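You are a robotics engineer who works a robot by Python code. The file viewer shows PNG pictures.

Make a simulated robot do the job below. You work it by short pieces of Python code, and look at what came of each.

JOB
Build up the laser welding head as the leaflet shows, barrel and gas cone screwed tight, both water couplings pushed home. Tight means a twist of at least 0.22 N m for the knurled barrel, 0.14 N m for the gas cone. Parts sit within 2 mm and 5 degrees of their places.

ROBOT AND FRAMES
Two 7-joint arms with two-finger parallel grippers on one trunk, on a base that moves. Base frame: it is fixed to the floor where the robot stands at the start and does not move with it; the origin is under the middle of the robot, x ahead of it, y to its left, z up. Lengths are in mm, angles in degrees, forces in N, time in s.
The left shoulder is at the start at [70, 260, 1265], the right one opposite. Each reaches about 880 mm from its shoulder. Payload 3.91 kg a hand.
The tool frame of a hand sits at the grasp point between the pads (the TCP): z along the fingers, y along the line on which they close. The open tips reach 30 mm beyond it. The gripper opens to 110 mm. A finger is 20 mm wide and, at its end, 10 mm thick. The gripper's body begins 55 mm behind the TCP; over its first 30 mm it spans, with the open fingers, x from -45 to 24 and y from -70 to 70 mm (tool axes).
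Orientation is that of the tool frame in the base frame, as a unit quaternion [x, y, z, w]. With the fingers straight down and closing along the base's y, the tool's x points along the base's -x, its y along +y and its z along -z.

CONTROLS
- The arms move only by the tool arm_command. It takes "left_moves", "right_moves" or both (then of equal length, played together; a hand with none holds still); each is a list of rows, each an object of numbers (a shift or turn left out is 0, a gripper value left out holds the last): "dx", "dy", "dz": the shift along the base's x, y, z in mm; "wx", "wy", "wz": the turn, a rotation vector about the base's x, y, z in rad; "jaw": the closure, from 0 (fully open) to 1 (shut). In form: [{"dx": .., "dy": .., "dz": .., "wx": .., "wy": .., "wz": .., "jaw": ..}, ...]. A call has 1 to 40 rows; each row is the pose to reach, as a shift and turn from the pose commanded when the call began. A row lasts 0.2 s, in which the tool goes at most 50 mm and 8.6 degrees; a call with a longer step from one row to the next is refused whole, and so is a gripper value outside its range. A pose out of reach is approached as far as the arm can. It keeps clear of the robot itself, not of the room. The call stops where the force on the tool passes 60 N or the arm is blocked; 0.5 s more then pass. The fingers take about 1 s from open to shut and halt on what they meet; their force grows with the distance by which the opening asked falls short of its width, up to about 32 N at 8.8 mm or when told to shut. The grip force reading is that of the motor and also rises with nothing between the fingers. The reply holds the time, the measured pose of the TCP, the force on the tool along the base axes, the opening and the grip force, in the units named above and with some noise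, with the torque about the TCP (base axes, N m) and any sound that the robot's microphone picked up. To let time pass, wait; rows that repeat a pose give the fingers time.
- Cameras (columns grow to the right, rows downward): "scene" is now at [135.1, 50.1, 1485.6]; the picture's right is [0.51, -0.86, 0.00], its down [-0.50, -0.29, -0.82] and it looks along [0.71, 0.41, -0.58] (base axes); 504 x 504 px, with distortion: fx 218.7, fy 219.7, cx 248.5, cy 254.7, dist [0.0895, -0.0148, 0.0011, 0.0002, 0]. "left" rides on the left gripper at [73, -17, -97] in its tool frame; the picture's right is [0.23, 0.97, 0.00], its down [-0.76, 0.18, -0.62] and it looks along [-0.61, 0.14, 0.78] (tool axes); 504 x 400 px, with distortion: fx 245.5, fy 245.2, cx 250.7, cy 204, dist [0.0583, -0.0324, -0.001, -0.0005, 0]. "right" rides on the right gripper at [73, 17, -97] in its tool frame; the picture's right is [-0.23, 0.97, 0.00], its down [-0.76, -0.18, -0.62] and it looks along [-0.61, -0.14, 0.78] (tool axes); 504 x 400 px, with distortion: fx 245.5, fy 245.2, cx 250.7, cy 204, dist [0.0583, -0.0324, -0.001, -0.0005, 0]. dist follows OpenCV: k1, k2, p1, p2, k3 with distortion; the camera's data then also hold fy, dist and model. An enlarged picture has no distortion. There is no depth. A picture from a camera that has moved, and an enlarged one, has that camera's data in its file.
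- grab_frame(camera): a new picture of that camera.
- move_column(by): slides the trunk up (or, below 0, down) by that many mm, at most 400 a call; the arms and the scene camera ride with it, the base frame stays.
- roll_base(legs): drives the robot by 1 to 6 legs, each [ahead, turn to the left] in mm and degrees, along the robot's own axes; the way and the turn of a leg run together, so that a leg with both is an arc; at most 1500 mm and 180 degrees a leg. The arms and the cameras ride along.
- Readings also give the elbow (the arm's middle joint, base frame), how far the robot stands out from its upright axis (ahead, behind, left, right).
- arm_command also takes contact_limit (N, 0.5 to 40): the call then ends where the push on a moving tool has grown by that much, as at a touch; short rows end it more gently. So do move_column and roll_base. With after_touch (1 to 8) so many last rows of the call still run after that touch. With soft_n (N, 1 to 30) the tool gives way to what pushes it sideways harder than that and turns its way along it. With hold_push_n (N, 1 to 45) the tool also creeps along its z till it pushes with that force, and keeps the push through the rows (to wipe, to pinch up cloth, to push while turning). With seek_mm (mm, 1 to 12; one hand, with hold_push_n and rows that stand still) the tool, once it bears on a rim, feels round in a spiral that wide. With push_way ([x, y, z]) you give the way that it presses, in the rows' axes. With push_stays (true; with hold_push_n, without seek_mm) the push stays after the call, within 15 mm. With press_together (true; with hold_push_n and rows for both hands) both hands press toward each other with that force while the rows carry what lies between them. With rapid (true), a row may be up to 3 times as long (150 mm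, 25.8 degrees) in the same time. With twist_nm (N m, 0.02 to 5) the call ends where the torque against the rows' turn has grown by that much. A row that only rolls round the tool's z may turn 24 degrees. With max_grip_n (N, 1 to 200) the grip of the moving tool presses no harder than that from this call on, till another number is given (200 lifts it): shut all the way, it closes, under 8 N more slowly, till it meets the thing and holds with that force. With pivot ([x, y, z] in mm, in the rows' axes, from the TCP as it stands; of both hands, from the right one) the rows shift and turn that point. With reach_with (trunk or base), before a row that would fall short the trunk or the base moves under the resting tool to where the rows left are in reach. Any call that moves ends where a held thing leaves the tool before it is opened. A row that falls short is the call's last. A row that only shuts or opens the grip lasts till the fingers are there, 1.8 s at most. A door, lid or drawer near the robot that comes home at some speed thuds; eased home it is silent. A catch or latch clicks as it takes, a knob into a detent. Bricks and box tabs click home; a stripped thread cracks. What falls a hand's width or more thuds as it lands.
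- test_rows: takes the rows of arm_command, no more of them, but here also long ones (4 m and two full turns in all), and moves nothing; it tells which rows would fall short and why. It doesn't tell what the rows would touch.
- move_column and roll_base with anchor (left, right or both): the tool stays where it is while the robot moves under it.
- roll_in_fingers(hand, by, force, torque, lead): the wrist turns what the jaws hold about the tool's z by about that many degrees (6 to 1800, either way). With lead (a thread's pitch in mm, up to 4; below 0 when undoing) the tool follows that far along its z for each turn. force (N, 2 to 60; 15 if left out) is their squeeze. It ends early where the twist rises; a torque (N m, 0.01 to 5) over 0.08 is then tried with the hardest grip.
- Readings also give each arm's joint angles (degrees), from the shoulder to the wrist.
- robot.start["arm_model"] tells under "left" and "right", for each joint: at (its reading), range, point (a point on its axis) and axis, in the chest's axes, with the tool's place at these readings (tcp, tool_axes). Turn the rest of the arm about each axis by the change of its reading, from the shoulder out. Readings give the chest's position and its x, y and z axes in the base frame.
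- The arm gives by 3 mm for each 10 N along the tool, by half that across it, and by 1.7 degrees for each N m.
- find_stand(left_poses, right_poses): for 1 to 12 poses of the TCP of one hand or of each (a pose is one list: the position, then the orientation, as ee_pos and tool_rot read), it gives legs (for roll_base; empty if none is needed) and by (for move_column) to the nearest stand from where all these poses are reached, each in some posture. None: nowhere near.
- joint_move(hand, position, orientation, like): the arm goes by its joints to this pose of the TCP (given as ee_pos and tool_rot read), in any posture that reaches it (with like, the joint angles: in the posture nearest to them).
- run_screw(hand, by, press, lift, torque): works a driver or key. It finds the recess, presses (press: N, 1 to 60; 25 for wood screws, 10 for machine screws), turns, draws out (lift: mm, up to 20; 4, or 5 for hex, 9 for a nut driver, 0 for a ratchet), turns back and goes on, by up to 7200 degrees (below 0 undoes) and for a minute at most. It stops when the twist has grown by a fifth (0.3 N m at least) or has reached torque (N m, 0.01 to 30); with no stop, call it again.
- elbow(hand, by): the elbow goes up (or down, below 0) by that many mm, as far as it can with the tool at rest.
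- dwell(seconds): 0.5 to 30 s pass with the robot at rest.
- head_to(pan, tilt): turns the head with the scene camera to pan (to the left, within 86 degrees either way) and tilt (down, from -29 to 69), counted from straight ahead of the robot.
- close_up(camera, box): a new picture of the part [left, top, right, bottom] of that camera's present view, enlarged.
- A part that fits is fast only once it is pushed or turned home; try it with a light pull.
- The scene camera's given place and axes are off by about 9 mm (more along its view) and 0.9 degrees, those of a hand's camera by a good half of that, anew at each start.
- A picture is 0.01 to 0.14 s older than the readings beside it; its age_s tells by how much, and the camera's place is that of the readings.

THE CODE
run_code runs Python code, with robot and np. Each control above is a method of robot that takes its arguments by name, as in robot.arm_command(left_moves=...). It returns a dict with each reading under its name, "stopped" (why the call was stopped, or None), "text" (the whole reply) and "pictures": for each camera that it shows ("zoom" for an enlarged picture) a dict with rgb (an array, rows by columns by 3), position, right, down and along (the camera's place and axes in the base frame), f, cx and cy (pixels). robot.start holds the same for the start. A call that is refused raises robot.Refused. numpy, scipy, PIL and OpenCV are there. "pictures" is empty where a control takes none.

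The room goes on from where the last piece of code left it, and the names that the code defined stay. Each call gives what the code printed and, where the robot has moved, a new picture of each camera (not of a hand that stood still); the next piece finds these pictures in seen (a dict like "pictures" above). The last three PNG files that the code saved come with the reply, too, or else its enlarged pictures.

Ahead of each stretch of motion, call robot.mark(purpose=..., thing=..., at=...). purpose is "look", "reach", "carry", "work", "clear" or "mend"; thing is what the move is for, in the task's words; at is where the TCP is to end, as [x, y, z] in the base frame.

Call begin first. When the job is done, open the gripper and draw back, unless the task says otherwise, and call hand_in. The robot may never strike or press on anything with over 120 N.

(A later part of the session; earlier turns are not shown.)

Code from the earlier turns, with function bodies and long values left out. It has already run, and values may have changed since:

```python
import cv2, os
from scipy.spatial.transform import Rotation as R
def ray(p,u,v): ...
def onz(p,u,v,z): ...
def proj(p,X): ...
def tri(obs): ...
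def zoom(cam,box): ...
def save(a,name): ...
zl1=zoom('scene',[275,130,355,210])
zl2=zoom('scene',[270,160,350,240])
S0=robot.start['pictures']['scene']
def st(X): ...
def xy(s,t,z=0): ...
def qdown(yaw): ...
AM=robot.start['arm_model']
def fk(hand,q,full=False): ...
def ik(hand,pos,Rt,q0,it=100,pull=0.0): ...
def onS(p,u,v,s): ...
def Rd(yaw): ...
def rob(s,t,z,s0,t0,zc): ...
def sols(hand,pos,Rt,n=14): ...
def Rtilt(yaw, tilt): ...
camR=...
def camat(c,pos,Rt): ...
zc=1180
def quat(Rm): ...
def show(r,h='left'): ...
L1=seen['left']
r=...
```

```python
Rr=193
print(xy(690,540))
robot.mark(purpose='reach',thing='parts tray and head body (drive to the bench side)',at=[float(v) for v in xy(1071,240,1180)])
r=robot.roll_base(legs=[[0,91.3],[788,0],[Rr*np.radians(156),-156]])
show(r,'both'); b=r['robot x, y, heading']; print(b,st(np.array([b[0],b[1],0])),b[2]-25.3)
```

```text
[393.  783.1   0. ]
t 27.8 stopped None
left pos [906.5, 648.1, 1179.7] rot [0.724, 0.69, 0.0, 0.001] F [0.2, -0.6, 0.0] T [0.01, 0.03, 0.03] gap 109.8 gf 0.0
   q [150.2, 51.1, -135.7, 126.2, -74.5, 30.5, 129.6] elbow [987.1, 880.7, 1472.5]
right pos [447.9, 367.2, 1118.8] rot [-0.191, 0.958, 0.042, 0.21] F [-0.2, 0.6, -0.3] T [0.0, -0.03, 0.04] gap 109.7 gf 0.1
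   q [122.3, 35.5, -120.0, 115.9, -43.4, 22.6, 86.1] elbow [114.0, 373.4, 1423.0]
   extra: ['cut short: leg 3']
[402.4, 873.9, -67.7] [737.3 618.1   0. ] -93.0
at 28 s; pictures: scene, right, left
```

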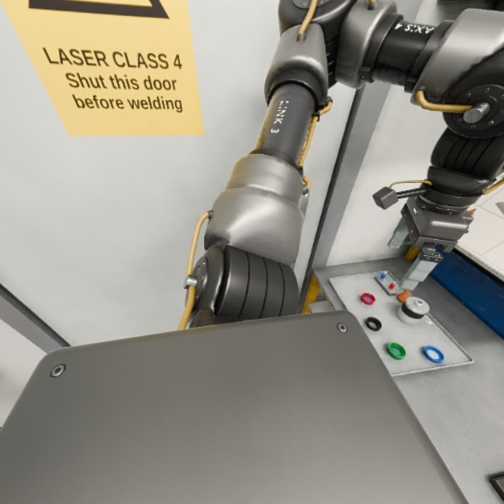

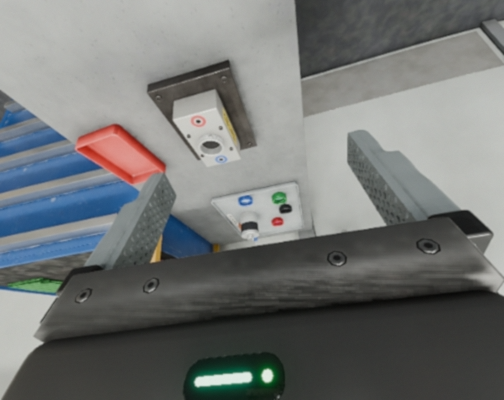

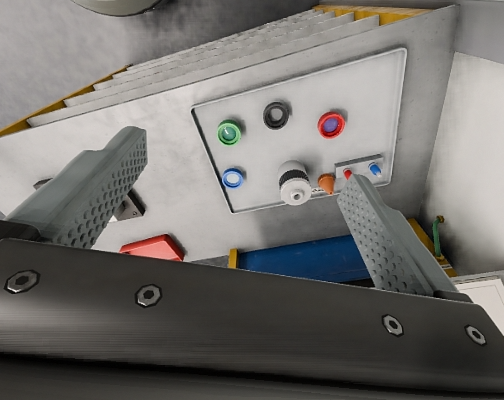

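```python
print(r['text'])
S2,R2,L2=seen['scene'],seen['right'],seen['left']
print('red port',onz(R2,198.5,121,916),'blue port',onz(R2,222,159,916))
print('green',tri([(S2,396,350),(L2,229,133),(R2,279,199)]))
print('red',tri([(S2,367,298),(L2,331,126),(R2,279,222)]))
print('blue',tri([(S2,433,353),(L2,232,179),(R2,246,201)]))
print('wall/bench corner',tri([(S2,312,270),(L2,458,5)]), st(tri([(S2,312,270),(L2,458,5)])[0]))
for n,(u,v) in dict(a=(455,52),b=(424,205)).items(): print(st(onz(L2,u,v,858)))
print('floor-wall',st(onz(R2,305,112,0)),st(onz(R2,500,68,0)),st(onz(R2,305,78,0)),st(onz(R2,480,28,0)))
za=zoom('left',[180,40,420,230])
zb_=zoom('scene',[340,255,470,385])
```

```text
time: 27.8
left_ee_pos: [906.5, 648.1, 1179.7]
left_tool_rot: [0.724, 0.69, 0.0, 0.001]
left_contact_force: [0.2, -0.6, 0.0]
left_torque: [0.01, 0.03, 0.03]
left_finger_gap: 109.8
left_finger_force: 0.0
left_joint angles: [150.2, 51.1, -135.7, 126.2, -74.5, 30.5, 129.6]
left_elbow: [987.1, 880.7, 1472.5]
right_ee_pos: [447.9, 367.2, 1118.8]
right_tool_rot: [-0.191, 0.958, 0.042, 0.21]
right_contact_force: [-0.2, 0.6, -0.3]
right_torque: [0.0, -0.03, 0.04]
right_finger_gap: 109.7
right_finger_force: 0.1
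right_joint angles: [122.3, 35.5, -120.0, 115.9, -43.4, 22.6, 86.1]
right_elbow: [114.0, 373.4, 1423.0]
trunk travel left (down, up): [-774.0, 166.0]
robot x, y, heading: [402.4, 873.9, -67.7]
stands out: [556.0, 284.0, 621.0, 536.0]
chest position: [402.5, 872.8, 1263.7]
chest axes: [[0.3796, -0.9252, -0.0003], [0.9252, 0.3796, 0.0001], [0.0001, -0.0003, 1.0]]
head pan, tilt: [82.0, 41.9]
cut short: leg 3
red port [596.5 340.9 916. ] blue port [676.8 379.1 916. ]
green (array([885.7, 546.1, 878. ]), [4.864093475189971, 3.8802022992888268, 1.3455771914646684])
red (array([1047.9,  591.1,  876.4]), [4.539146974510088, 3.4947170315200755, 4.958527253669838])
blue (array([902.6, 458.5, 877.4]), [4.547726566224644, 1.852344179704943, 3.985895957891441])
wall/bench corner (array([1156.3,  763.3,  858.2]), [5.41429413522806, 5.414294135228158]) [1371.6  195.9  858.2]
[1384.9  140.3  858. ]
[1388.6 -153.1  858. ]
floor-wall [1644.8  314.5    0. ] [1710.5 1392.7    0. ] [1408.4  328.     0. ] [1417.4 1154.4    0. ]
at 28 s; pictures: 028_zoom.png, 029_zoom.png
```

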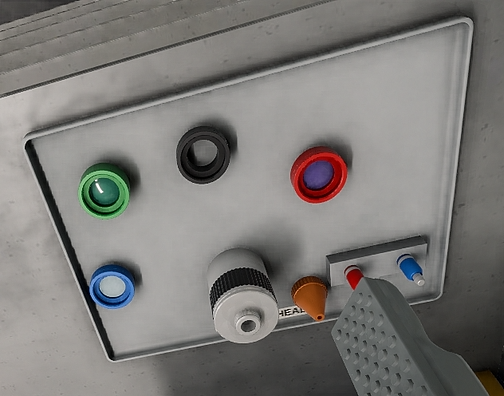

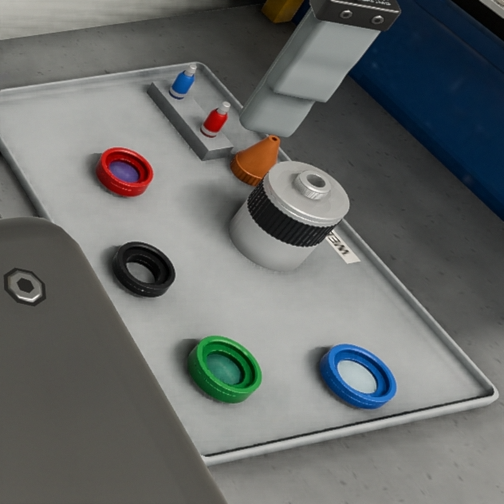

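```python
parts0={}
for n,a,b in [('red',(319,179),(126,168)),('black',(203,158),(145,267)),('green',(104,194),(226,368)),('blue',(112,288),(360,375)),('barrel',(248,324),(315,180)),('cone',(319,318),(275,139)),('cblue',(421,283),(192,66))]:
    X,e=tri([(za,*a),(zb_,*b)]); parts0[n]=X; print(n,X,st(X),np.array(e))
def chest(s0,t0,hd,zc):
    Rc=R.from_euler('z',hd+25.3,degrees=True).as_matrix(); return xy(s0,t0,zc),Rc
for (s0,t0,hd,zc) in [(733,540,-93,1200),(730,550,-100,1200),(728,560,-105,1200),(728,560,-105,1264),(730,550,-100,1264)]:
    pc,Rc=chest(s0,t0,hd,zc); print('stand',s0,t0,hd,zc)
    for n,(s,t,z) in dict(red=(1200,89,895),green=(1035,117,895),body=(725,49,965),bodyhi=(725,49,1130),cblue=(1275,0,925)).items():
        out=[]
        for q0 in ([150,50,-136,126,-74,30,130],[120,40,-110,110,-75,10,130],[135,20,-160,110,-20,10,130]):
            q,ep,er,pts=ik('left',Rc.T@(xy(s,t,z)-pc),Rd(-25),q0,pull=0.1)
            if ep<1: out.append((q,st(Rc@pts[3]+pc)))
        print('  ',n,*[f'{a[0].round()} {a[1].round()}' for a in out[:2]])
```

```text
red [1053.3  584.9  873.3] [1202.2   78.6  873.3] [3.6 3.6]
black [958.4 583.6 872.4] [1115.9  118.1  872.4] [4. 4.]
green [886.4 541.9 874.6] [1033.   111.1  874.6] [3.5 3.5]
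blue [905.6 451.3 871. ] [1011.6   21.   871. ] [3.1 3.1]
barrel [1019.2  478.1  934.6] [1125.7   -3.3  934.6] [3.1 3.1]
cone [1095.5  469.3  894.3] [1191.   -43.8  894.3] [2.5 2.5]
cblue [1164.9  522.8  898.4] [1276.6  -25.1  898.4] [2.8 2.8]
stand 733 540 -93 1200
   red [ 103.   69. -116.  108.  -75.   -0.  103.] [1323.  279. 1222.] [ 101.   69. -114.  108.  -76.   -0.  103.] [1324.  279. 1219.]
   green [ 102.   50. -117.  127.  -71.   -5.  140.] [1246.  180. 1241.] [ 101.   50. -116.  127.  -72.   -5.  140.] [1247.  181. 1237.]
   body [ 106.    2. -109.   96.  -70.   15.  159.] [ 950.   92. 1298.] [ 106.    2. -108.   95.  -71.   14.  159.] [ 951.   91. 1295.]
   bodyhi [ 127.    1. -108.   92.  -71.   37.  155.] [ 952.  151. 1423.] [ 127.    1. -108.   92.  -72.   37.  155.] [ 952.  150. 1421.]
   cblue [ 105.   60. -120.   76.  -76.   11.   80.] [1292.  231. 1241.] [ 104.   60. -118.   76.  -77.   11.   80.] [1292.  232. 1238.]
stand 730 550 -100 1200
   red [ 103.   81. -114.  110.  -79.   -2.   94.] [1321.  284. 1208.] [ 100.   81. -110.  110.  -80.   -2.   94.] [1322.  284. 1205.]
   green [ 103.   61. -118.  131.  -73.   -6.  133.] [1250.  177. 1232.] [ 101.   61. -116.  131.  -74.   -6.  133.] [1251.  178. 1228.]
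   body [ 108.   11. -111.  103.  -69.   13.  156.] [ 951.   71. 1304.] [ 107.   11. -110.  103.  -70.   13.  156.] [ 952.   71. 1300.]
   bodyhi [ 129.   10. -111.   99.  -71.   35.  153.] [ 958.  132. 1427.] [ 128.   10. -110.   99.  -71.   35.  153.] [ 958.  131. 1426.]
   cblue [ 108.   71. -119.   78.  -79.    8.   71.] [1293.  232. 1231.] [ 106.   71. -117.   78.  -80.    7.   71.] [1293.  232. 1228.]
stand 728 560 -105 1200
   red [ 101.   89. -110.  110.  -82.   -3.   86.] [1315.  289. 1197.] [  96.   89. -105.  110.  -82.   -3.   86.] [1315.  289. 1197.]
   green [ 103.   69. -117.  133.  -76.   -7.  127.] [1251.  181. 1223.] [ 101.   69. -115.  133.  -77.   -7.  127.] [1252.  182. 1219.]
   body [ 108.   17. -112.  107.  -69.   12.  153.] [ 951.   61. 1306.] [ 108.   17. -111.  107.  -70.   12.  153.] [ 952.   60. 1302.]
   bodyhi [ 130.   16. -113.  103.  -71.   35.  150.] [ 961.  122. 1428.] [ 129.   16. -112.  103.  -72.   34.  150.] [ 961.  121. 1427.]
   cblue [ 109.   79. -118.   77.  -82.    6.   63.] [1288.  233. 1220.] [ 107.   79. -115.   77.  -83.    5.   63.] [1288.  233. 1218.]
stand 728 560 -105 1264
   red [  88.   86. -111.  106.  -68.   -6.   84.] [1309.  275. 1252.] [  84.   86. -106.  106.  -69.   -6.   84.] [1310.  276. 1250.]
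   green [  88.   68. -113.  127.  -70.  -16.  121.] [1245.  174. 1246.] [  86.   68. -111.  127.  -71.  -16.  121.] [1246.  176. 1242.]
   body [  99.   17. -112.  104.  -69.    4.  151.] [ 946.   49. 1314.] [  99.   17. -111.  104.  -70.    4.  151.] [ 947.   49. 1310.]
   bodyhi [ 122.   17. -112.  106.  -70.   26.  153.] [ 959.   94. 1449.] [ 121.   17. -111.  106.  -71.   25.  153.] [ 959.   92. 1446.]
   cblue [  94.   78. -113.   76.  -72.    6.   64.] [1283.  225. 1261.] [  92.   78. -110.   75.  -73.    5.   63.] [1284.  226. 1258.]
stand 730 550 -100 1264
   red [  89.   79. -111.  106.  -68.   -6.   91.] [1316.  271. 1251.] [  86.   79. -107.  106.  -69.   -6.   91.] [1316.  273. 1247.]
   green [  89.   60. -114.  125.  -69.  -15.  128.] [1245.  171. 1247.] [  87.   60. -112.  125.  -70.  -15.  128.] [1247.  173. 1243.]
   body [  99.   10. -111.  100.  -69.    5.  154.] [ 947.   60. 1311.] [  98.   10. -110.  100.  -70.    5.  154.] [ 948.   60. 1307.]
   bodyhi [ 121.   11. -110.  102.  -70.   26.  156.] [ 957.  104. 1447.] [ 120.   11. -109.  102.  -71.   26.  156.] [ 958.  103. 1445.]
   cblue [  94.   70. -114.   75.  -71.    6.   71.] [1289.  224. 1263.] [  93.   71. -111.   75.  -72.    6.   70.] [1289.  225. 1260.]
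at 28 s; pictures: none, as the robot has not moved
```

```python
def ik_fix(hand,pos,Rt,q0,j,val):
    q=np.array(q0,float); q[j]=val; rg=np.array(AM[hand]['range']); idx=[i for i in range(7) if i!=j]
    for k in range(80):
        p,Rc,pts,axs=fk(hand,q,True)
        e=np.r_[pos-p,200*R.from_matrix(Rt@Rc.T).as_rotvec()]
        if np.linalg.norm(e)<0.2: break
        J=np.vstack([np.cross(axs,p-pts).T,200*axs.T])[:,idx]
        e=e*min(1,40/np.linalg.norm(e))
        q[idx]+=np.degrees(J.T@np.linalg.solve(J@J.T+9*np.eye(6),e))
    ok=np.linalg.norm(e)<0.5 and np.all(q>=rg[:,0]-.01) and np.all(q<=rg[:,1]+.01)
    return q,ok,pts
for (s0,t0,hd,zc) in [(733,540,-93,1230),(665,530,-90,1230),(665,530,-90,1180),(670,525,-97,1200)]:
    pc,Rc=chest(s0,t0,hd,zc); print('stand',s0,t0,hd,zc)
    for n,(s,t,z) in dict(red=(1200,85,895),body=(725,49,965),cblue=(1275,-20,925)).items():
        q=[103,60,-116,100,-75,0,103]
        for v in (-105,-125,-145):
            q,ok,pts=ik_fix('left',Rc.T@(xy(s,t,z)-pc),Rd(-25),q,2,v)
            print('  ',n,ok,q.round(),st(Rc@pts[3]+pc).round())
zh=zoom('scene',[240,60,400,300])
```

```text
stand 733 540 -93 1230
   red True [  90.   69. -105.  105.  -75.   -4.  100.] [1322.  275. 1222.]
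   red True [ 104.   67. -125.  106.  -67.   -1.  102.] [1316.  266. 1254.]
   red True [ 115.   62. -145.  107.  -56.    2.  105.] [1303.  252. 1291.]
   body True [ 100.    2. -105.   94.  -75.    9.  157.] [ 952.   83. 1287.]
   body True [ 112.   -3. -125.   97.  -52.   18.  165.] [ 924.  105. 1357.]
   body False [ 123.  -13. -145.  100.  -24.   23.  175.] [ 870.  143. 1408.]
   cblue True [  93.   57. -105.   66.  -79.    6.   74.] [1279.  212. 1233.]
   cblue True [ 102.   56. -125.   70.  -69.   15.   80.] [1274.  208. 1263.]
   cblue True [ 111.   52. -145.   74.  -56.   23.   88.] [1261.  200. 1295.]
stand 665 530 -90 1230
   red True [  90.   70. -105.   95.  -75.   -1.   90.] [1269.  300. 1223.]
   red True [ 103.   67. -125.   96.  -67.    3.   93.] [1265.  292. 1252.]
   red True [ 115.   63. -145.   98.  -56.    7.   96.] [1254.  279. 1286.]
   body True [ 100.    8. -105.  102.  -75.    7.  158.] [ 951.   86. 1289.]
   body True [ 113.    3. -125.  104.  -52.   14.  164.] [ 920.  103. 1360.]
   body False [ 123.   -7. -145.  106.  -26.   19.  172.] [ 860.  135. 1415.]
   cblue True [  91.   52. -105.   46.  -80.   10.   60.] [1205.  203. 1226.]
   cblue True [  98.   51. -125.   53.  -70.   21.   69.] [1203.  203. 1251.]
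   cblue True [ 106.   49. -145.   59.  -56.   30.   79.] [1197.  199. 1278.]
stand 665 530 -90 1180
   red True [  98.   71. -105.   97.  -82.    2.   91.] [1272.  306. 1193.]
   red True [ 111.   68. -125.   99.  -74.    5.   93.] [1267.  302. 1223.]
   red True [ 123.   64. -145.  100.  -63.   10.   97.] [1257.  294. 1259.]
   body True [ 107.    9. -105.  103.  -74.   14.  159.] [ 952.   96. 1285.]
   body True [ 120.    3. -125.  106.  -51.   21.  165.] [ 921.  123. 1354.]
   body False [ 131.   -7. -145.  108.  -24.   25.  173.] [ 862.  161. 1405.]
   cblue False [  97.   52. -105.   47.  -86.   10.   59.] [1206.  206. 1203.]
   cblue True [ 105.   51. -125.   53.  -76.   21.   67.] [1204.  207. 1227.]
   cblue True [ 112.   49. -145.   60.  -63.   31.   76.] [1197.  207. 1256.]
stand 670 525 -97 1200
   red True [  96.   83. -105.  103.  -81.   -1.   85.] [1279.  302. 1200.]
   red True [ 113.   82. -125.  104.  -77.    0.   86.] [1278.  300. 1214.]
   red True [ 128.   79. -145.  104.  -72.    2.   87.] [1275.  295. 1234.]
   body True [ 105.   17. -105.  112.  -75.    9.  159.] [ 955.   56. 1286.]
   body True [ 117.   11. -125.  114.  -53.   14.  163.] [ 926.   78. 1357.]
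   body True [ 128.    1. -145.  115.  -29.   17.  169.] [ 869.  115. 1415.]
   cblue True [  97.   67. -105.   61.  -84.    7.   58.] [1233.  211. 1213.]
   cblue True [ 108.   66. -125.   64.  -76.   15.   63.] [1231.  210. 1237.]
   cblue True [ 117.   63. -145.   68.  -66.   22.   69.] [1223.  206. 1264.]
at 28 s; pictures: 030_zoom.png
```

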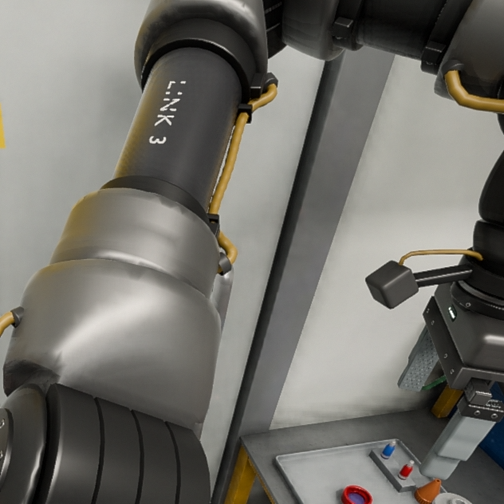

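```python
robot.mark(purpose='reach',thing='parts tray and head body (last approach to the bench)',at=[float(v) for v in xy(1026,125,1180)])
r=robot.roll_base(legs=[[0,-41.7],[131,0],[0,44.7]])
show(r,'both'); b=r['robot x, y, heading']; print(b,st(np.array([b[0],b[1],0])),b[2]-25.3)
robot.mark(purpose='look',thing='parts tray and head body',at=r['left_ee_pos'])
r=robot.head_to(pan=25,tilt=55)
```

```text
t 33.5 stopped None
left pos [875.1, 551.2, 1181.2] rot [0.703, 0.711, -0.001, 0.0] F [0.9, 0.2, 0.4] T [0.02, 0.03, -0.02] gap 109.8 gf 0.0
   q [150.1, 51.2, -135.5, 126.2, -74.7, 30.5, 129.6] elbow [941.9, 787.5, 1474.3]
right pos [433.5, 244.5, 1120.5] rot [-0.219, 0.952, 0.047, 0.209] F [0.5, 0.6, -0.3] T [0.0, 0.04, 0.0] gap 109.7 gf 0.1
   q [122.2, 35.5, -119.8, 115.9, -43.5, 22.5, 86.2] elbow [100.7, 229.0, 1423.1]
[358.8, 747.1, -64.3] [643.7 522.1   0. ] -89.6
at 35 s; pictures: scene, right, left
```

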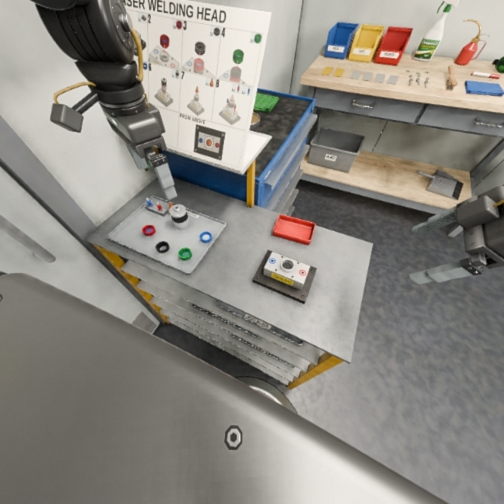

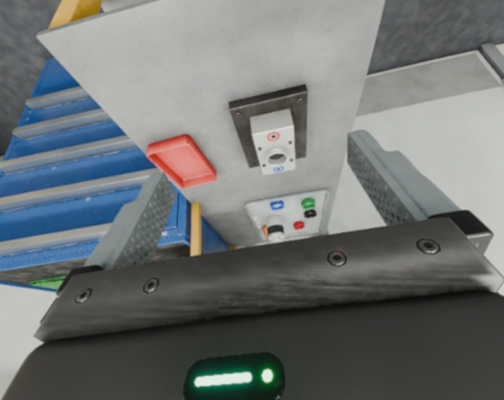

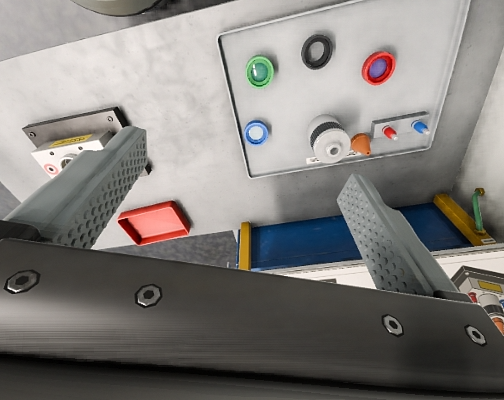

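```python
S3,R3,L3=seen['scene'],seen['right'],seen['left']; r3=r
za1=zoom('scene',[135,10,205,80]); za2=zoom('scene',[200,15,270,85]); za3=zoom('scene',[140,60,260,180])
```

```text
at 35 s; pictures: 034_zoom.png, 035_zoom.png, 036_zoom.png
```

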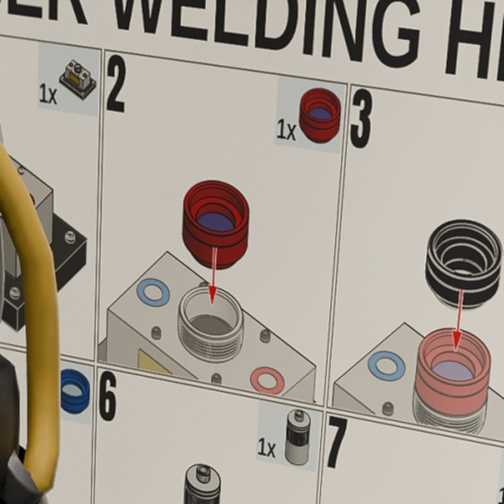

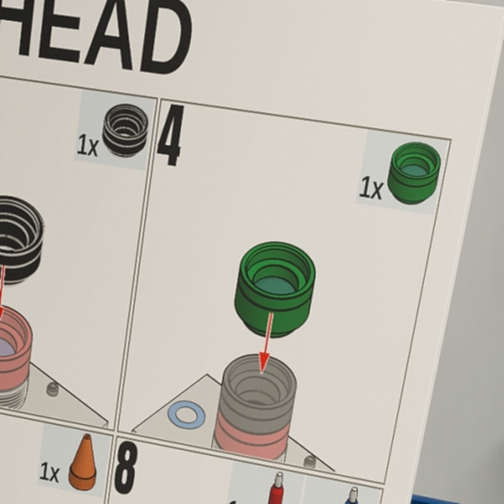

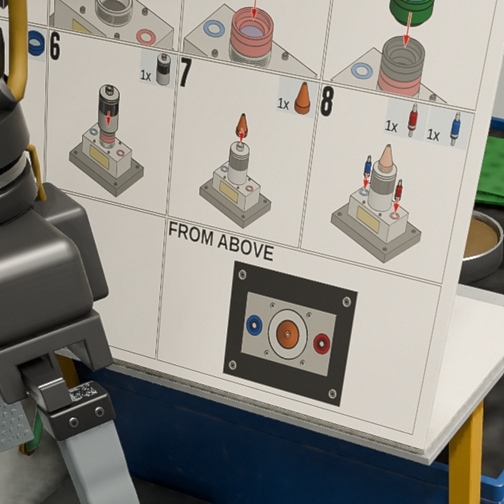

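```python
zs3a=zoom('scene',[135,200,220,285]); zs3b=zoom('scene',[135,180,200,245]); zl3=zoom('left',[290,90,440,209])
```

```text
at 35 s; pictures: 037_zoom.png, 038_zoom.png, 039_zoom.png
```

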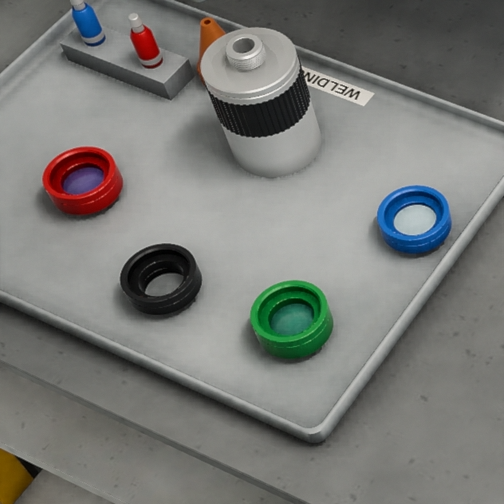

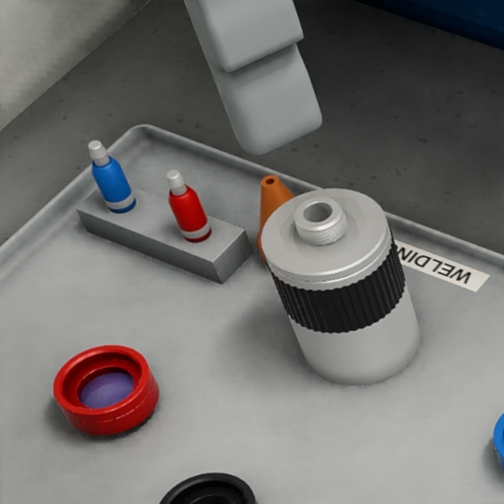

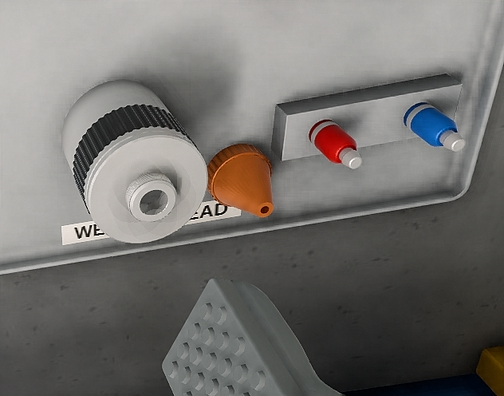

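```python
zf1=zoom('left',[60,115,160,194]); zf2=zoom('left',[320,165,420,244])
def pose(r,h='left'): return np.array(r[h+'_ee_pos'],float),R.from_quat(r[h+'_tool_rot']).as_matrix()
p,Rt=pose(r3)
np.set_printoptions(precision=4,suppress=True)
print(Rt.T@(L3['position']-p),Rt.T@L3['right'],Rt.T@L3['down'],Rt.T@L3['along'])
np.set_printoptions(precision=2,suppress=True)
for z,sg in ((zf1,-1),(zf2,1)):
    pts=np.array([[x,sg*y,zz] for x in(-10,10) for y in(54.9,64.9) for zz in (30,0)])
    uv=proj(z,pts@Rt.T+p)
    im=cv2.resize(z['rgb'],None,fx=2,fy=2,interpolation=cv2.INTER_CUBIC)
    for a,b in zip(pts,uv):
        cv2.circle(im,(int(b[0]*2),int(b[1]*2)),3,(255,0,0),-1); cv2.putText(im,str(a.round().astype(int)),(int(b[0]*2)+5,int(b[1]*2)),0,0.45,(255,255,0),1)
    save(im,f'f{sg}.png')
print(L3.keys())
```

```text
[ 73.6712 -18.0032 -96.4782] [ 0.2267  0.9739 -0.0013] [-0.7626  0.1767 -0.6224] [-0.6058  0.1421  0.7828]
dict_keys(['position', 'right', 'down', 'along', 'f', 'cx', 'cy', 'fy', 'dist', 'model', 'age_s', 'rgb'])
at 35 s; pictures: f-1.png, f1.png
```

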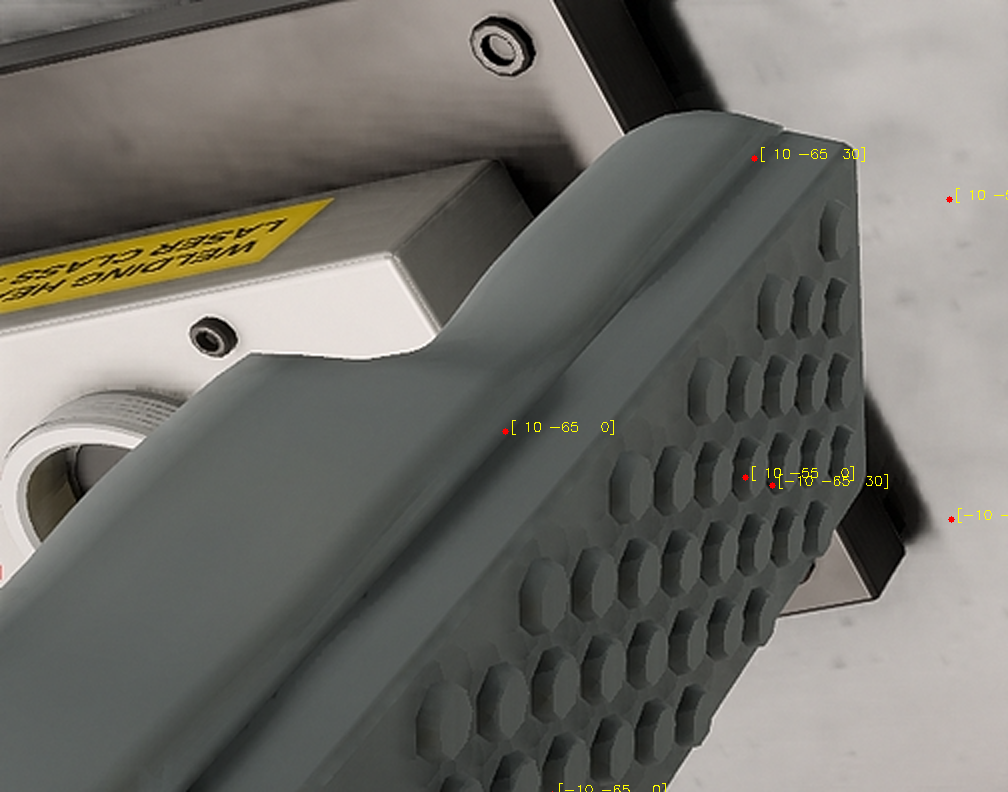

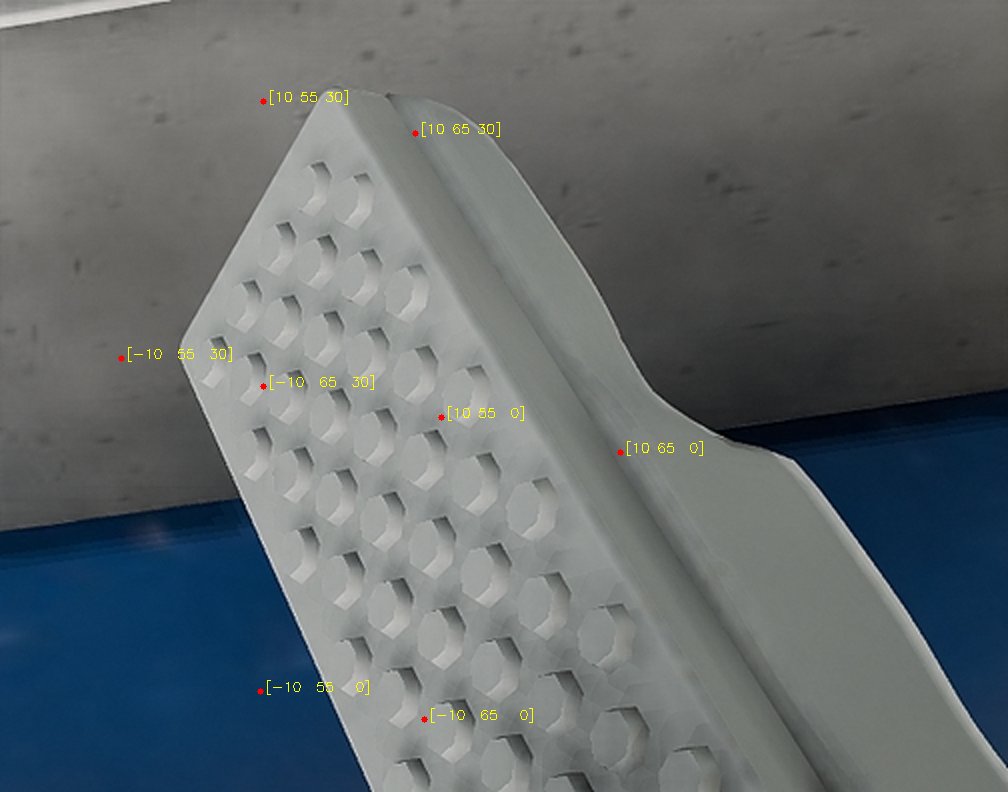

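```python
from scipy.optimize import least_squares
def camM(p): return np.array([p['right'],p['down'],p['along']],float).T
np.set_printoptions(precision=4,suppress=True)
for h in ('left','right'):
  for rr,pic in ((robot.start,robot.start['pictures'][h]),(r3,{'left':L3,'right':R3}[h]),(r,zf1 if h=='left' else R3)):
    p,Rt=pose(rr,h); print(h,Rt.T@(pic['position']-p),(Rt.T@camM(pic)).T.ravel())
np.set_printoptions(precision=2,suppress=True)
def ortho(M):
    U,_,V=np.linalg.svd(M); return U@V
NOM={'left':(np.array([73.,-17,-97]),ortho(np.array([[0.2275,0.9738,0],[-0.762,0.178,-0.6226],[-0.6063,0.1417,0.7825]]).T)),
     'right':(np.array([73.,17,-97]),ortho(np.array([[-0.2275,0.9738,0],[-0.762,-0.178,-0.6226],[-0.6063,-0.1417,0.7825]]).T))}
def toolcam(pic,h,c):
    # picture with camera placed in the tool frame; c = correction (3 mm in tool axes, 3 deg rotvec in tool axes)
    M=R.from_rotvec(np.radians(c[3:6])).as_matrix()@NOM[h][1]
    d=dict(pic); d.update(position=NOM[h][0]+c[:3],right=M[:,0],down=M[:,1],along=M[:,2]); return d
fobs=[(zf1,[10,-54.9,30],(853/2,146/2)),(zf1,[-10,-54.9,30],(865/2,487/2)),(zf2,[10,54.9,30],(326/2,87/2)),(zf2,[-10,54.9,30],(178/2,347/2))]
flines=[(zf1,[10,-54.9],(310/2,785/2)),(zf1,[-10,-54.9],(672/2,790/2)),(zf2,[10,54.9],(760/2,790/2)),(zf2,[-10,54.9],(370/2,790/2))]
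def fres(c):
    e=[]
    for z,X,uv in fobs: e+=list(proj(toolcam(z,'left',c),X)[0]-uv)
    for z,X,uv in flines:
        a,b=proj(toolcam(z,'left',c),[X+[30],X+[-10]]); d=(b-a)/np.linalg.norm(b-a); e.append(d[0]*(uv[1]-a[1])-d[1]*(uv[0]-a[0]))
    return np.array(e)
s=least_squares(lambda c:np.r_[fres(c)/3,c[:3]/4,c[3:]/0.4],np.zeros(6)); print(s.x,fres(s.x))
s=least_squares(lambda c:np.r_[fres(c)/3],np.zeros(6)); print(s.x,fres(s.x))
```

```text
left [ 71.6    -16.9978 -98.8662] [ 0.2274  0.9738 -0.003  -0.7618  0.176  -0.6234 -0.6066  0.1441  0.7819]
left [ 73.6712 -18.0032 -96.4782] [ 0.2267  0.9739 -0.0013 -0.7626  0.1767 -0.6224 -0.6058  0.1421  0.7828]
left [ 73.6712 -18.0032 -96.4782] [ 0.2267  0.9739 -0.0013 -0.7626  0.1767 -0.6224 -0.6058  0.1421  0.7828]
right [ 72.5709  17.3401 -97.411 ] [-0.2304  0.973   0.003  -0.7619 -0.1786 -0.6226 -0.6053 -0.1457  0.7825]
right [ 74.4541  15.3918 -96.2364] [-0.2286  0.9736  0.0015 -0.7607 -0.1776 -0.6242 -0.6075 -0.1439  0.7812]
right [ 74.4541  15.3918 -96.2364] [-0.2286  0.9736  0.0015 -0.7607 -0.1776 -0.6242 -0.6075 -0.1439  0.7812]
[-5.48  1.26  9.11 -0.02 -0.08  0.18] [ 0.92 -2.44  0.63  2.45  1.69 -4.7  -2.61  4.22  0.36  0.13  1.03 -2.78]
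[-5.28  1.45  9.35  0.02 -0.2   0.24] [ 0.27 -2.23  0.4   2.59  2.43 -5.01 -1.95  3.96  0.4   0.09  0.62 -2.65]
at 35 s; pictures: none, as the robot has not moved
```

```python
print('stand corner',[ (st(x[0]),x[1]) for x in [tri([(zl2,98,425),(za3,430,462)]),tri([(zl1,425,148),(S3,271,12)])]])
print('handle bottom',[ (st(x[0]),x[1]) for x in [tri([(S0,213,217),(S3,50,260)])]])
VIEWS=[]
def zoomat(cam,X,half=42,full=None):
    pic=full if full is not None else seen[cam]
    u,v=proj(pic,X)[0]; Hh=400 if cam!='scene' else 504
    hv=half*Hh/504
    u=np.clip(u,half,504-half); v=np.clip(v,hv,Hh-hv)
    return zoom(cam,[round(u-half),round(v-hv),round(u+half),round(v+hv)])
Z3={n:zoomat('left',parts0[n],full=L3) for n in parts0}
Z3['body']=zoom('left',[15,100,135,195])
ZS3={n:zoomat('scene',parts0[n],36,full=S3) for n in parts0}
ZS3['body']=zoomat('scene',[635,354,915],40,full=S3)
ZR3={'body':zoomat('right',[635,354,915],48,full=R3)}
def mosaic(ims,name,cols=2,scale=1):
    ims=[np.asarray(i['rgb'] if isinstance(i,dict) else i) for i in ims]
    h=max(i.shape[0] for i in ims); w=max(i.shape[1] for i in ims); rows=(len(ims)+cols-1)//cols
    M=np.zeros((rows*h,cols*w,3),np.uint8)
    for k,i in enumerate(ims): M[k//cols*h:k//cols*h+i.shape[0],k%cols*w:k%cols*w+i.shape[1]]=i
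    if scale!=1: M=cv2.resize(M,None,fx=scale,fy=scale,interpolation=cv2.INTER_CUBIC)
    save(M,name)
mosaic([Z3[n] for n in ('red','black','green','blue')],'m1.png')
mosaic([ZS3['body'],ZR3['body'],Z3['body'],Z3['barrel']],'m2.png')
```

```text
stand corner [(array([ 926.43,  -88.81, 1070.52]), [0.2197833290308836, 0.21978332903089398]), (array([ 928.77, -241.33, 1340.54]), [2.4508175898858178, 2.4508175898858564])]
handle bottom [(array([1347.43,  310.29,  902.03]), [2.257974839502289, 2.257974839502216])]
at 35 s; pictures: m1.png, m2.png
```

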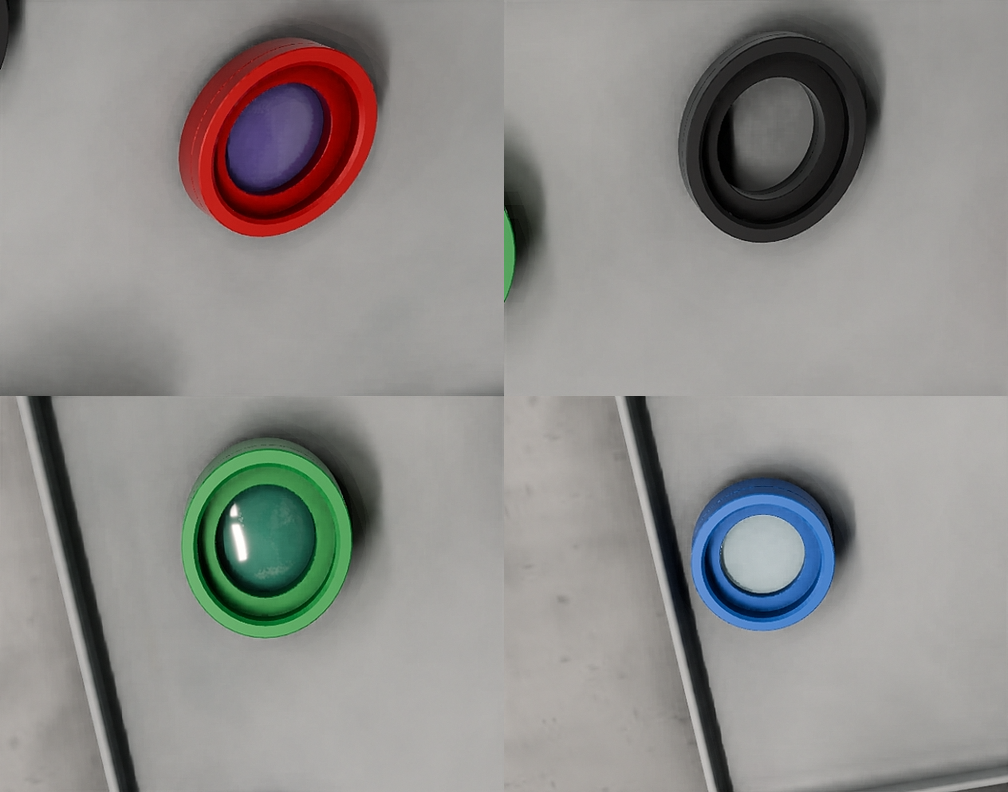

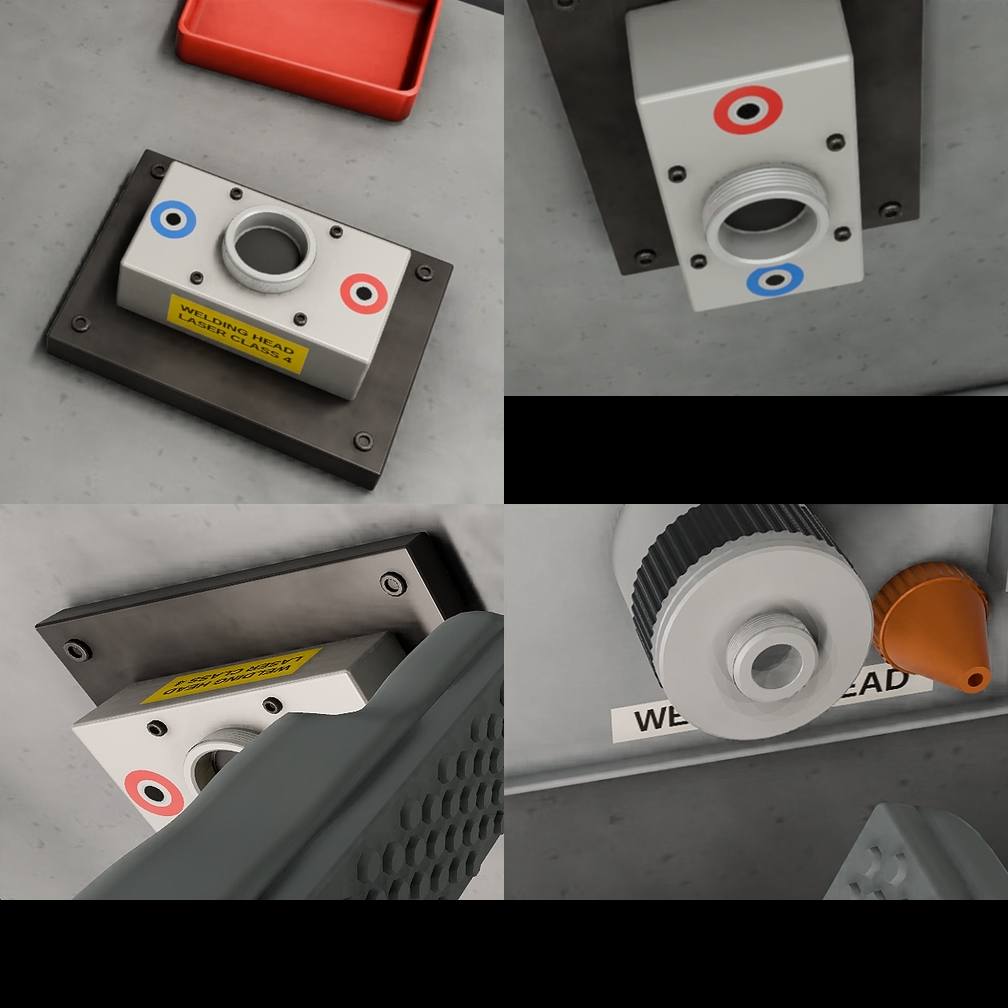

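```python
from scipy.spatial.transform import Slerp
HD=-64.3
def Rw(psi): return Rd(HD+psi)   # fingers down, yaw psi counted from the robot's heading
CMD={'left':pose(r3,'left'),'right':pose(r3,'right')}
LAST=r3
def rows_for(hand,way,speed=36.,wspeed=7.5,jaw=None,jaw0=None,start=None,ease=True):
    # way: list of (pos,R); smooth path from the commanded pose
    p0,R0=start if start is not None else CMD[hand]
    Ps=np.array([p0]+[np.array(w[0],float) for w in way]); Rs=R.from_matrix([R0]+[w[1] for w in way])
    seg=np.array([max(np.linalg.norm(Ps[i+1]-Ps[i])/speed,np.degrees((Rs[i+1]*Rs[i].inv()).magnitude())/wspeed,1e-6) for i in range(len(way))])
    T=np.r_[0,np.cumsum(seg)]; sl=Slerp(T,Rs)
    n=max(1,int(np.ceil(T[-1]+(1.0 if ease and T[-1]>1 else 0))))
    if ease and n>=3:
        w=np.ones(n); w[0]=0.5; w[-1]=0.5
    else: w=np.ones(n)
    ts=np.minimum(np.cumsum(w)/w.sum()*T[-1],T[-1])
    P=np.array([[np.interp(t,T,Ps[:,k]) for k in range(3)] for t in ts])
    if len(way)>1 and n>3:
        Q=np.vstack([p0,P]); P[:-1]=0.25*Q[:-2]+0.5*Q[1:-1]+0.25*Q[2:]
    rows=[]
    for i,t in enumerate(ts):
        d=P[i]-p0; wv=(sl(t)*R.from_matrix(R0).inv()).as_rotvec()
        row=dict(dx=float(d[0]),dy=float(d[1]),dz=float(d[2]),wx=float(wv[0]),wy=float(wv[1]),wz=float(wv[2]))
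        if jaw is not None: row['jaw']=float(jaw if jaw0 is None else jaw0+(jaw-jaw0)*min(1,(i+1)/max(1,n-2)))
        rows.append(row)
    return rows
def go(hand,way,speed=36.,wspeed=7.5,jaw=None,jaw0=None,hold=0,quiet=False,**kw):
    global LAST
    rows=rows_for(hand,way,speed,wspeed,jaw,jaw0); rows+= [dict(rows[-1]) for _ in range(hold)]
    r=robot.arm_command(**{hand+'_moves':rows},**kw); LAST=r
    CMD[hand]=(np.array(way[-1][0],float),way[-1][1]) if not r['stopped'] else pose(r,hand)
    if not quiet:
        show(r,hand); p,Rt=pose(r,hand)
        print('   err',p-np.array(way[-1][0]),np.degrees(R.from_matrix(Rt@way[-1][1].T).as_rotvec()),'elbow st',st(np.array(r[hand+'_elbow'])))
    return r
def jawfor(gap): return float(np.clip(1-gap/110.,0,1))
def chestpose(r): return np.array(r['chest position']),np.array(r['chest axes']).T
pc,Rc=chestpose(r3)
for z in (1000,895):
  q=[103,60,-116,100,-75,0,103]
  for v in (-100,-120,-140):
    q,ok,pts=ik_fix('left',Rc.T@(np.array([1052,589,z])-pc),Rc.T@Rw(-60),q,2,v); print(z,ok,q.round(),st(Rc@pts[3]+pc).round())
tgt=[1050,589,985]
robot.mark(purpose='reach',thing='red lens ring',at=tgt)
r=go('left',[(tgt,Rw(-60))],jaw=jawfor(62),jaw0=0.0)
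```

```text
1000 False [  98.   72. -100.   94.  -87.    2.   52.] [1255.  311. 1278.]
1000 True [ 112.   71. -120.   96.  -80.    6.   53.] [1252.  310. 1305.]
1000 True [ 124.   67. -140.   97.  -71.   10.   56.] [1245.  305. 1337.]
895 True [  81.   70. -100.   89.  -72.   -3.   49.] [1249.  300. 1236.]
895 True [  95.   69. -120.   91.  -64.    1.   52.] [1246.  291. 1262.]
895 True [ 106.   65. -140.   92.  -55.    6.   56.] [1238.  276. 1292.]
t 37.5 stopped None
left pos [1048.0, 587.6, 982.4] rot [0.883, 0.468, 0.001, 0.001] F [-0.5, 0.1, 0.7] T [0.0, -0.01, -0.04] gap 61.7 gf 0.1
   q [118.2, 68.3, -134.3, 97.1, -71.1, 7.8, 56.4] elbow [1000.6, 806.0, 1317.9]
   extra: ["left joints allow a turn about the tool's z of: [230.0, -120.0]"]
   err [-2.  -1.4 -2.6] [-0.05 -0.15  0.15] elbow st [1249.08  301.08 1317.9 ]
at 38 s; pictures: scene, left
```

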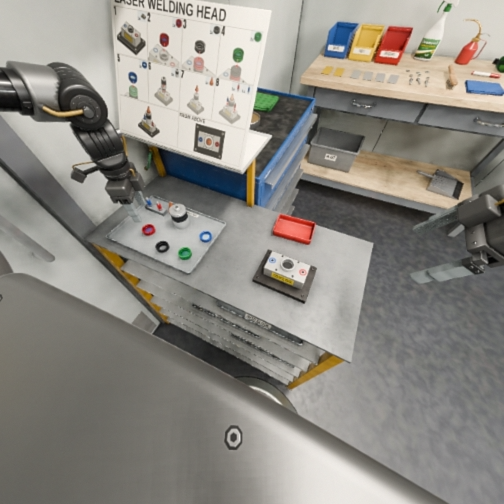

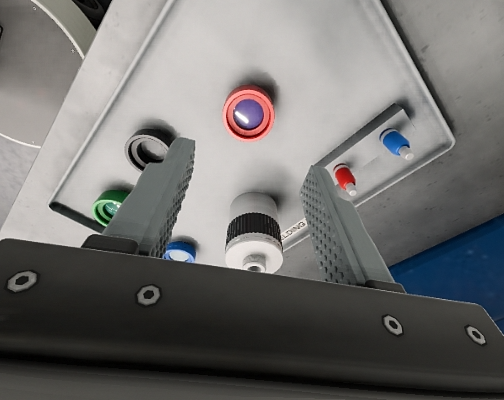

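```python
r4=r; L4=seen['left']; S4=seen['scene']
p,Rt=pose(r4); print(Rt.T@(L4['position']-p))
Z4={'red':zoom('left',[206,78,290,145]),'cblue':zoom('left',[325,110,425,204]),'barrel':zoom('left',[210,190,310,275]),'f1':zoom('left',[120,125,204,192]),'f2':zoom('left',[285,150,369,217])}
ZS4=zoomat('scene',p+[0,0,-10],40,full=S4)
mosaic([Z4['red'],Z4['cblue'],Z4['f1'],Z4['f2']],'m1.png')
mosaic([Z3['cblue'],Z3['cone'],ZS3['cblue'],ZS4],'m2.png')
```

```text
[ 73.84 -15.7  -97.28]
at 38 s; pictures: m1.png, m2.png
```

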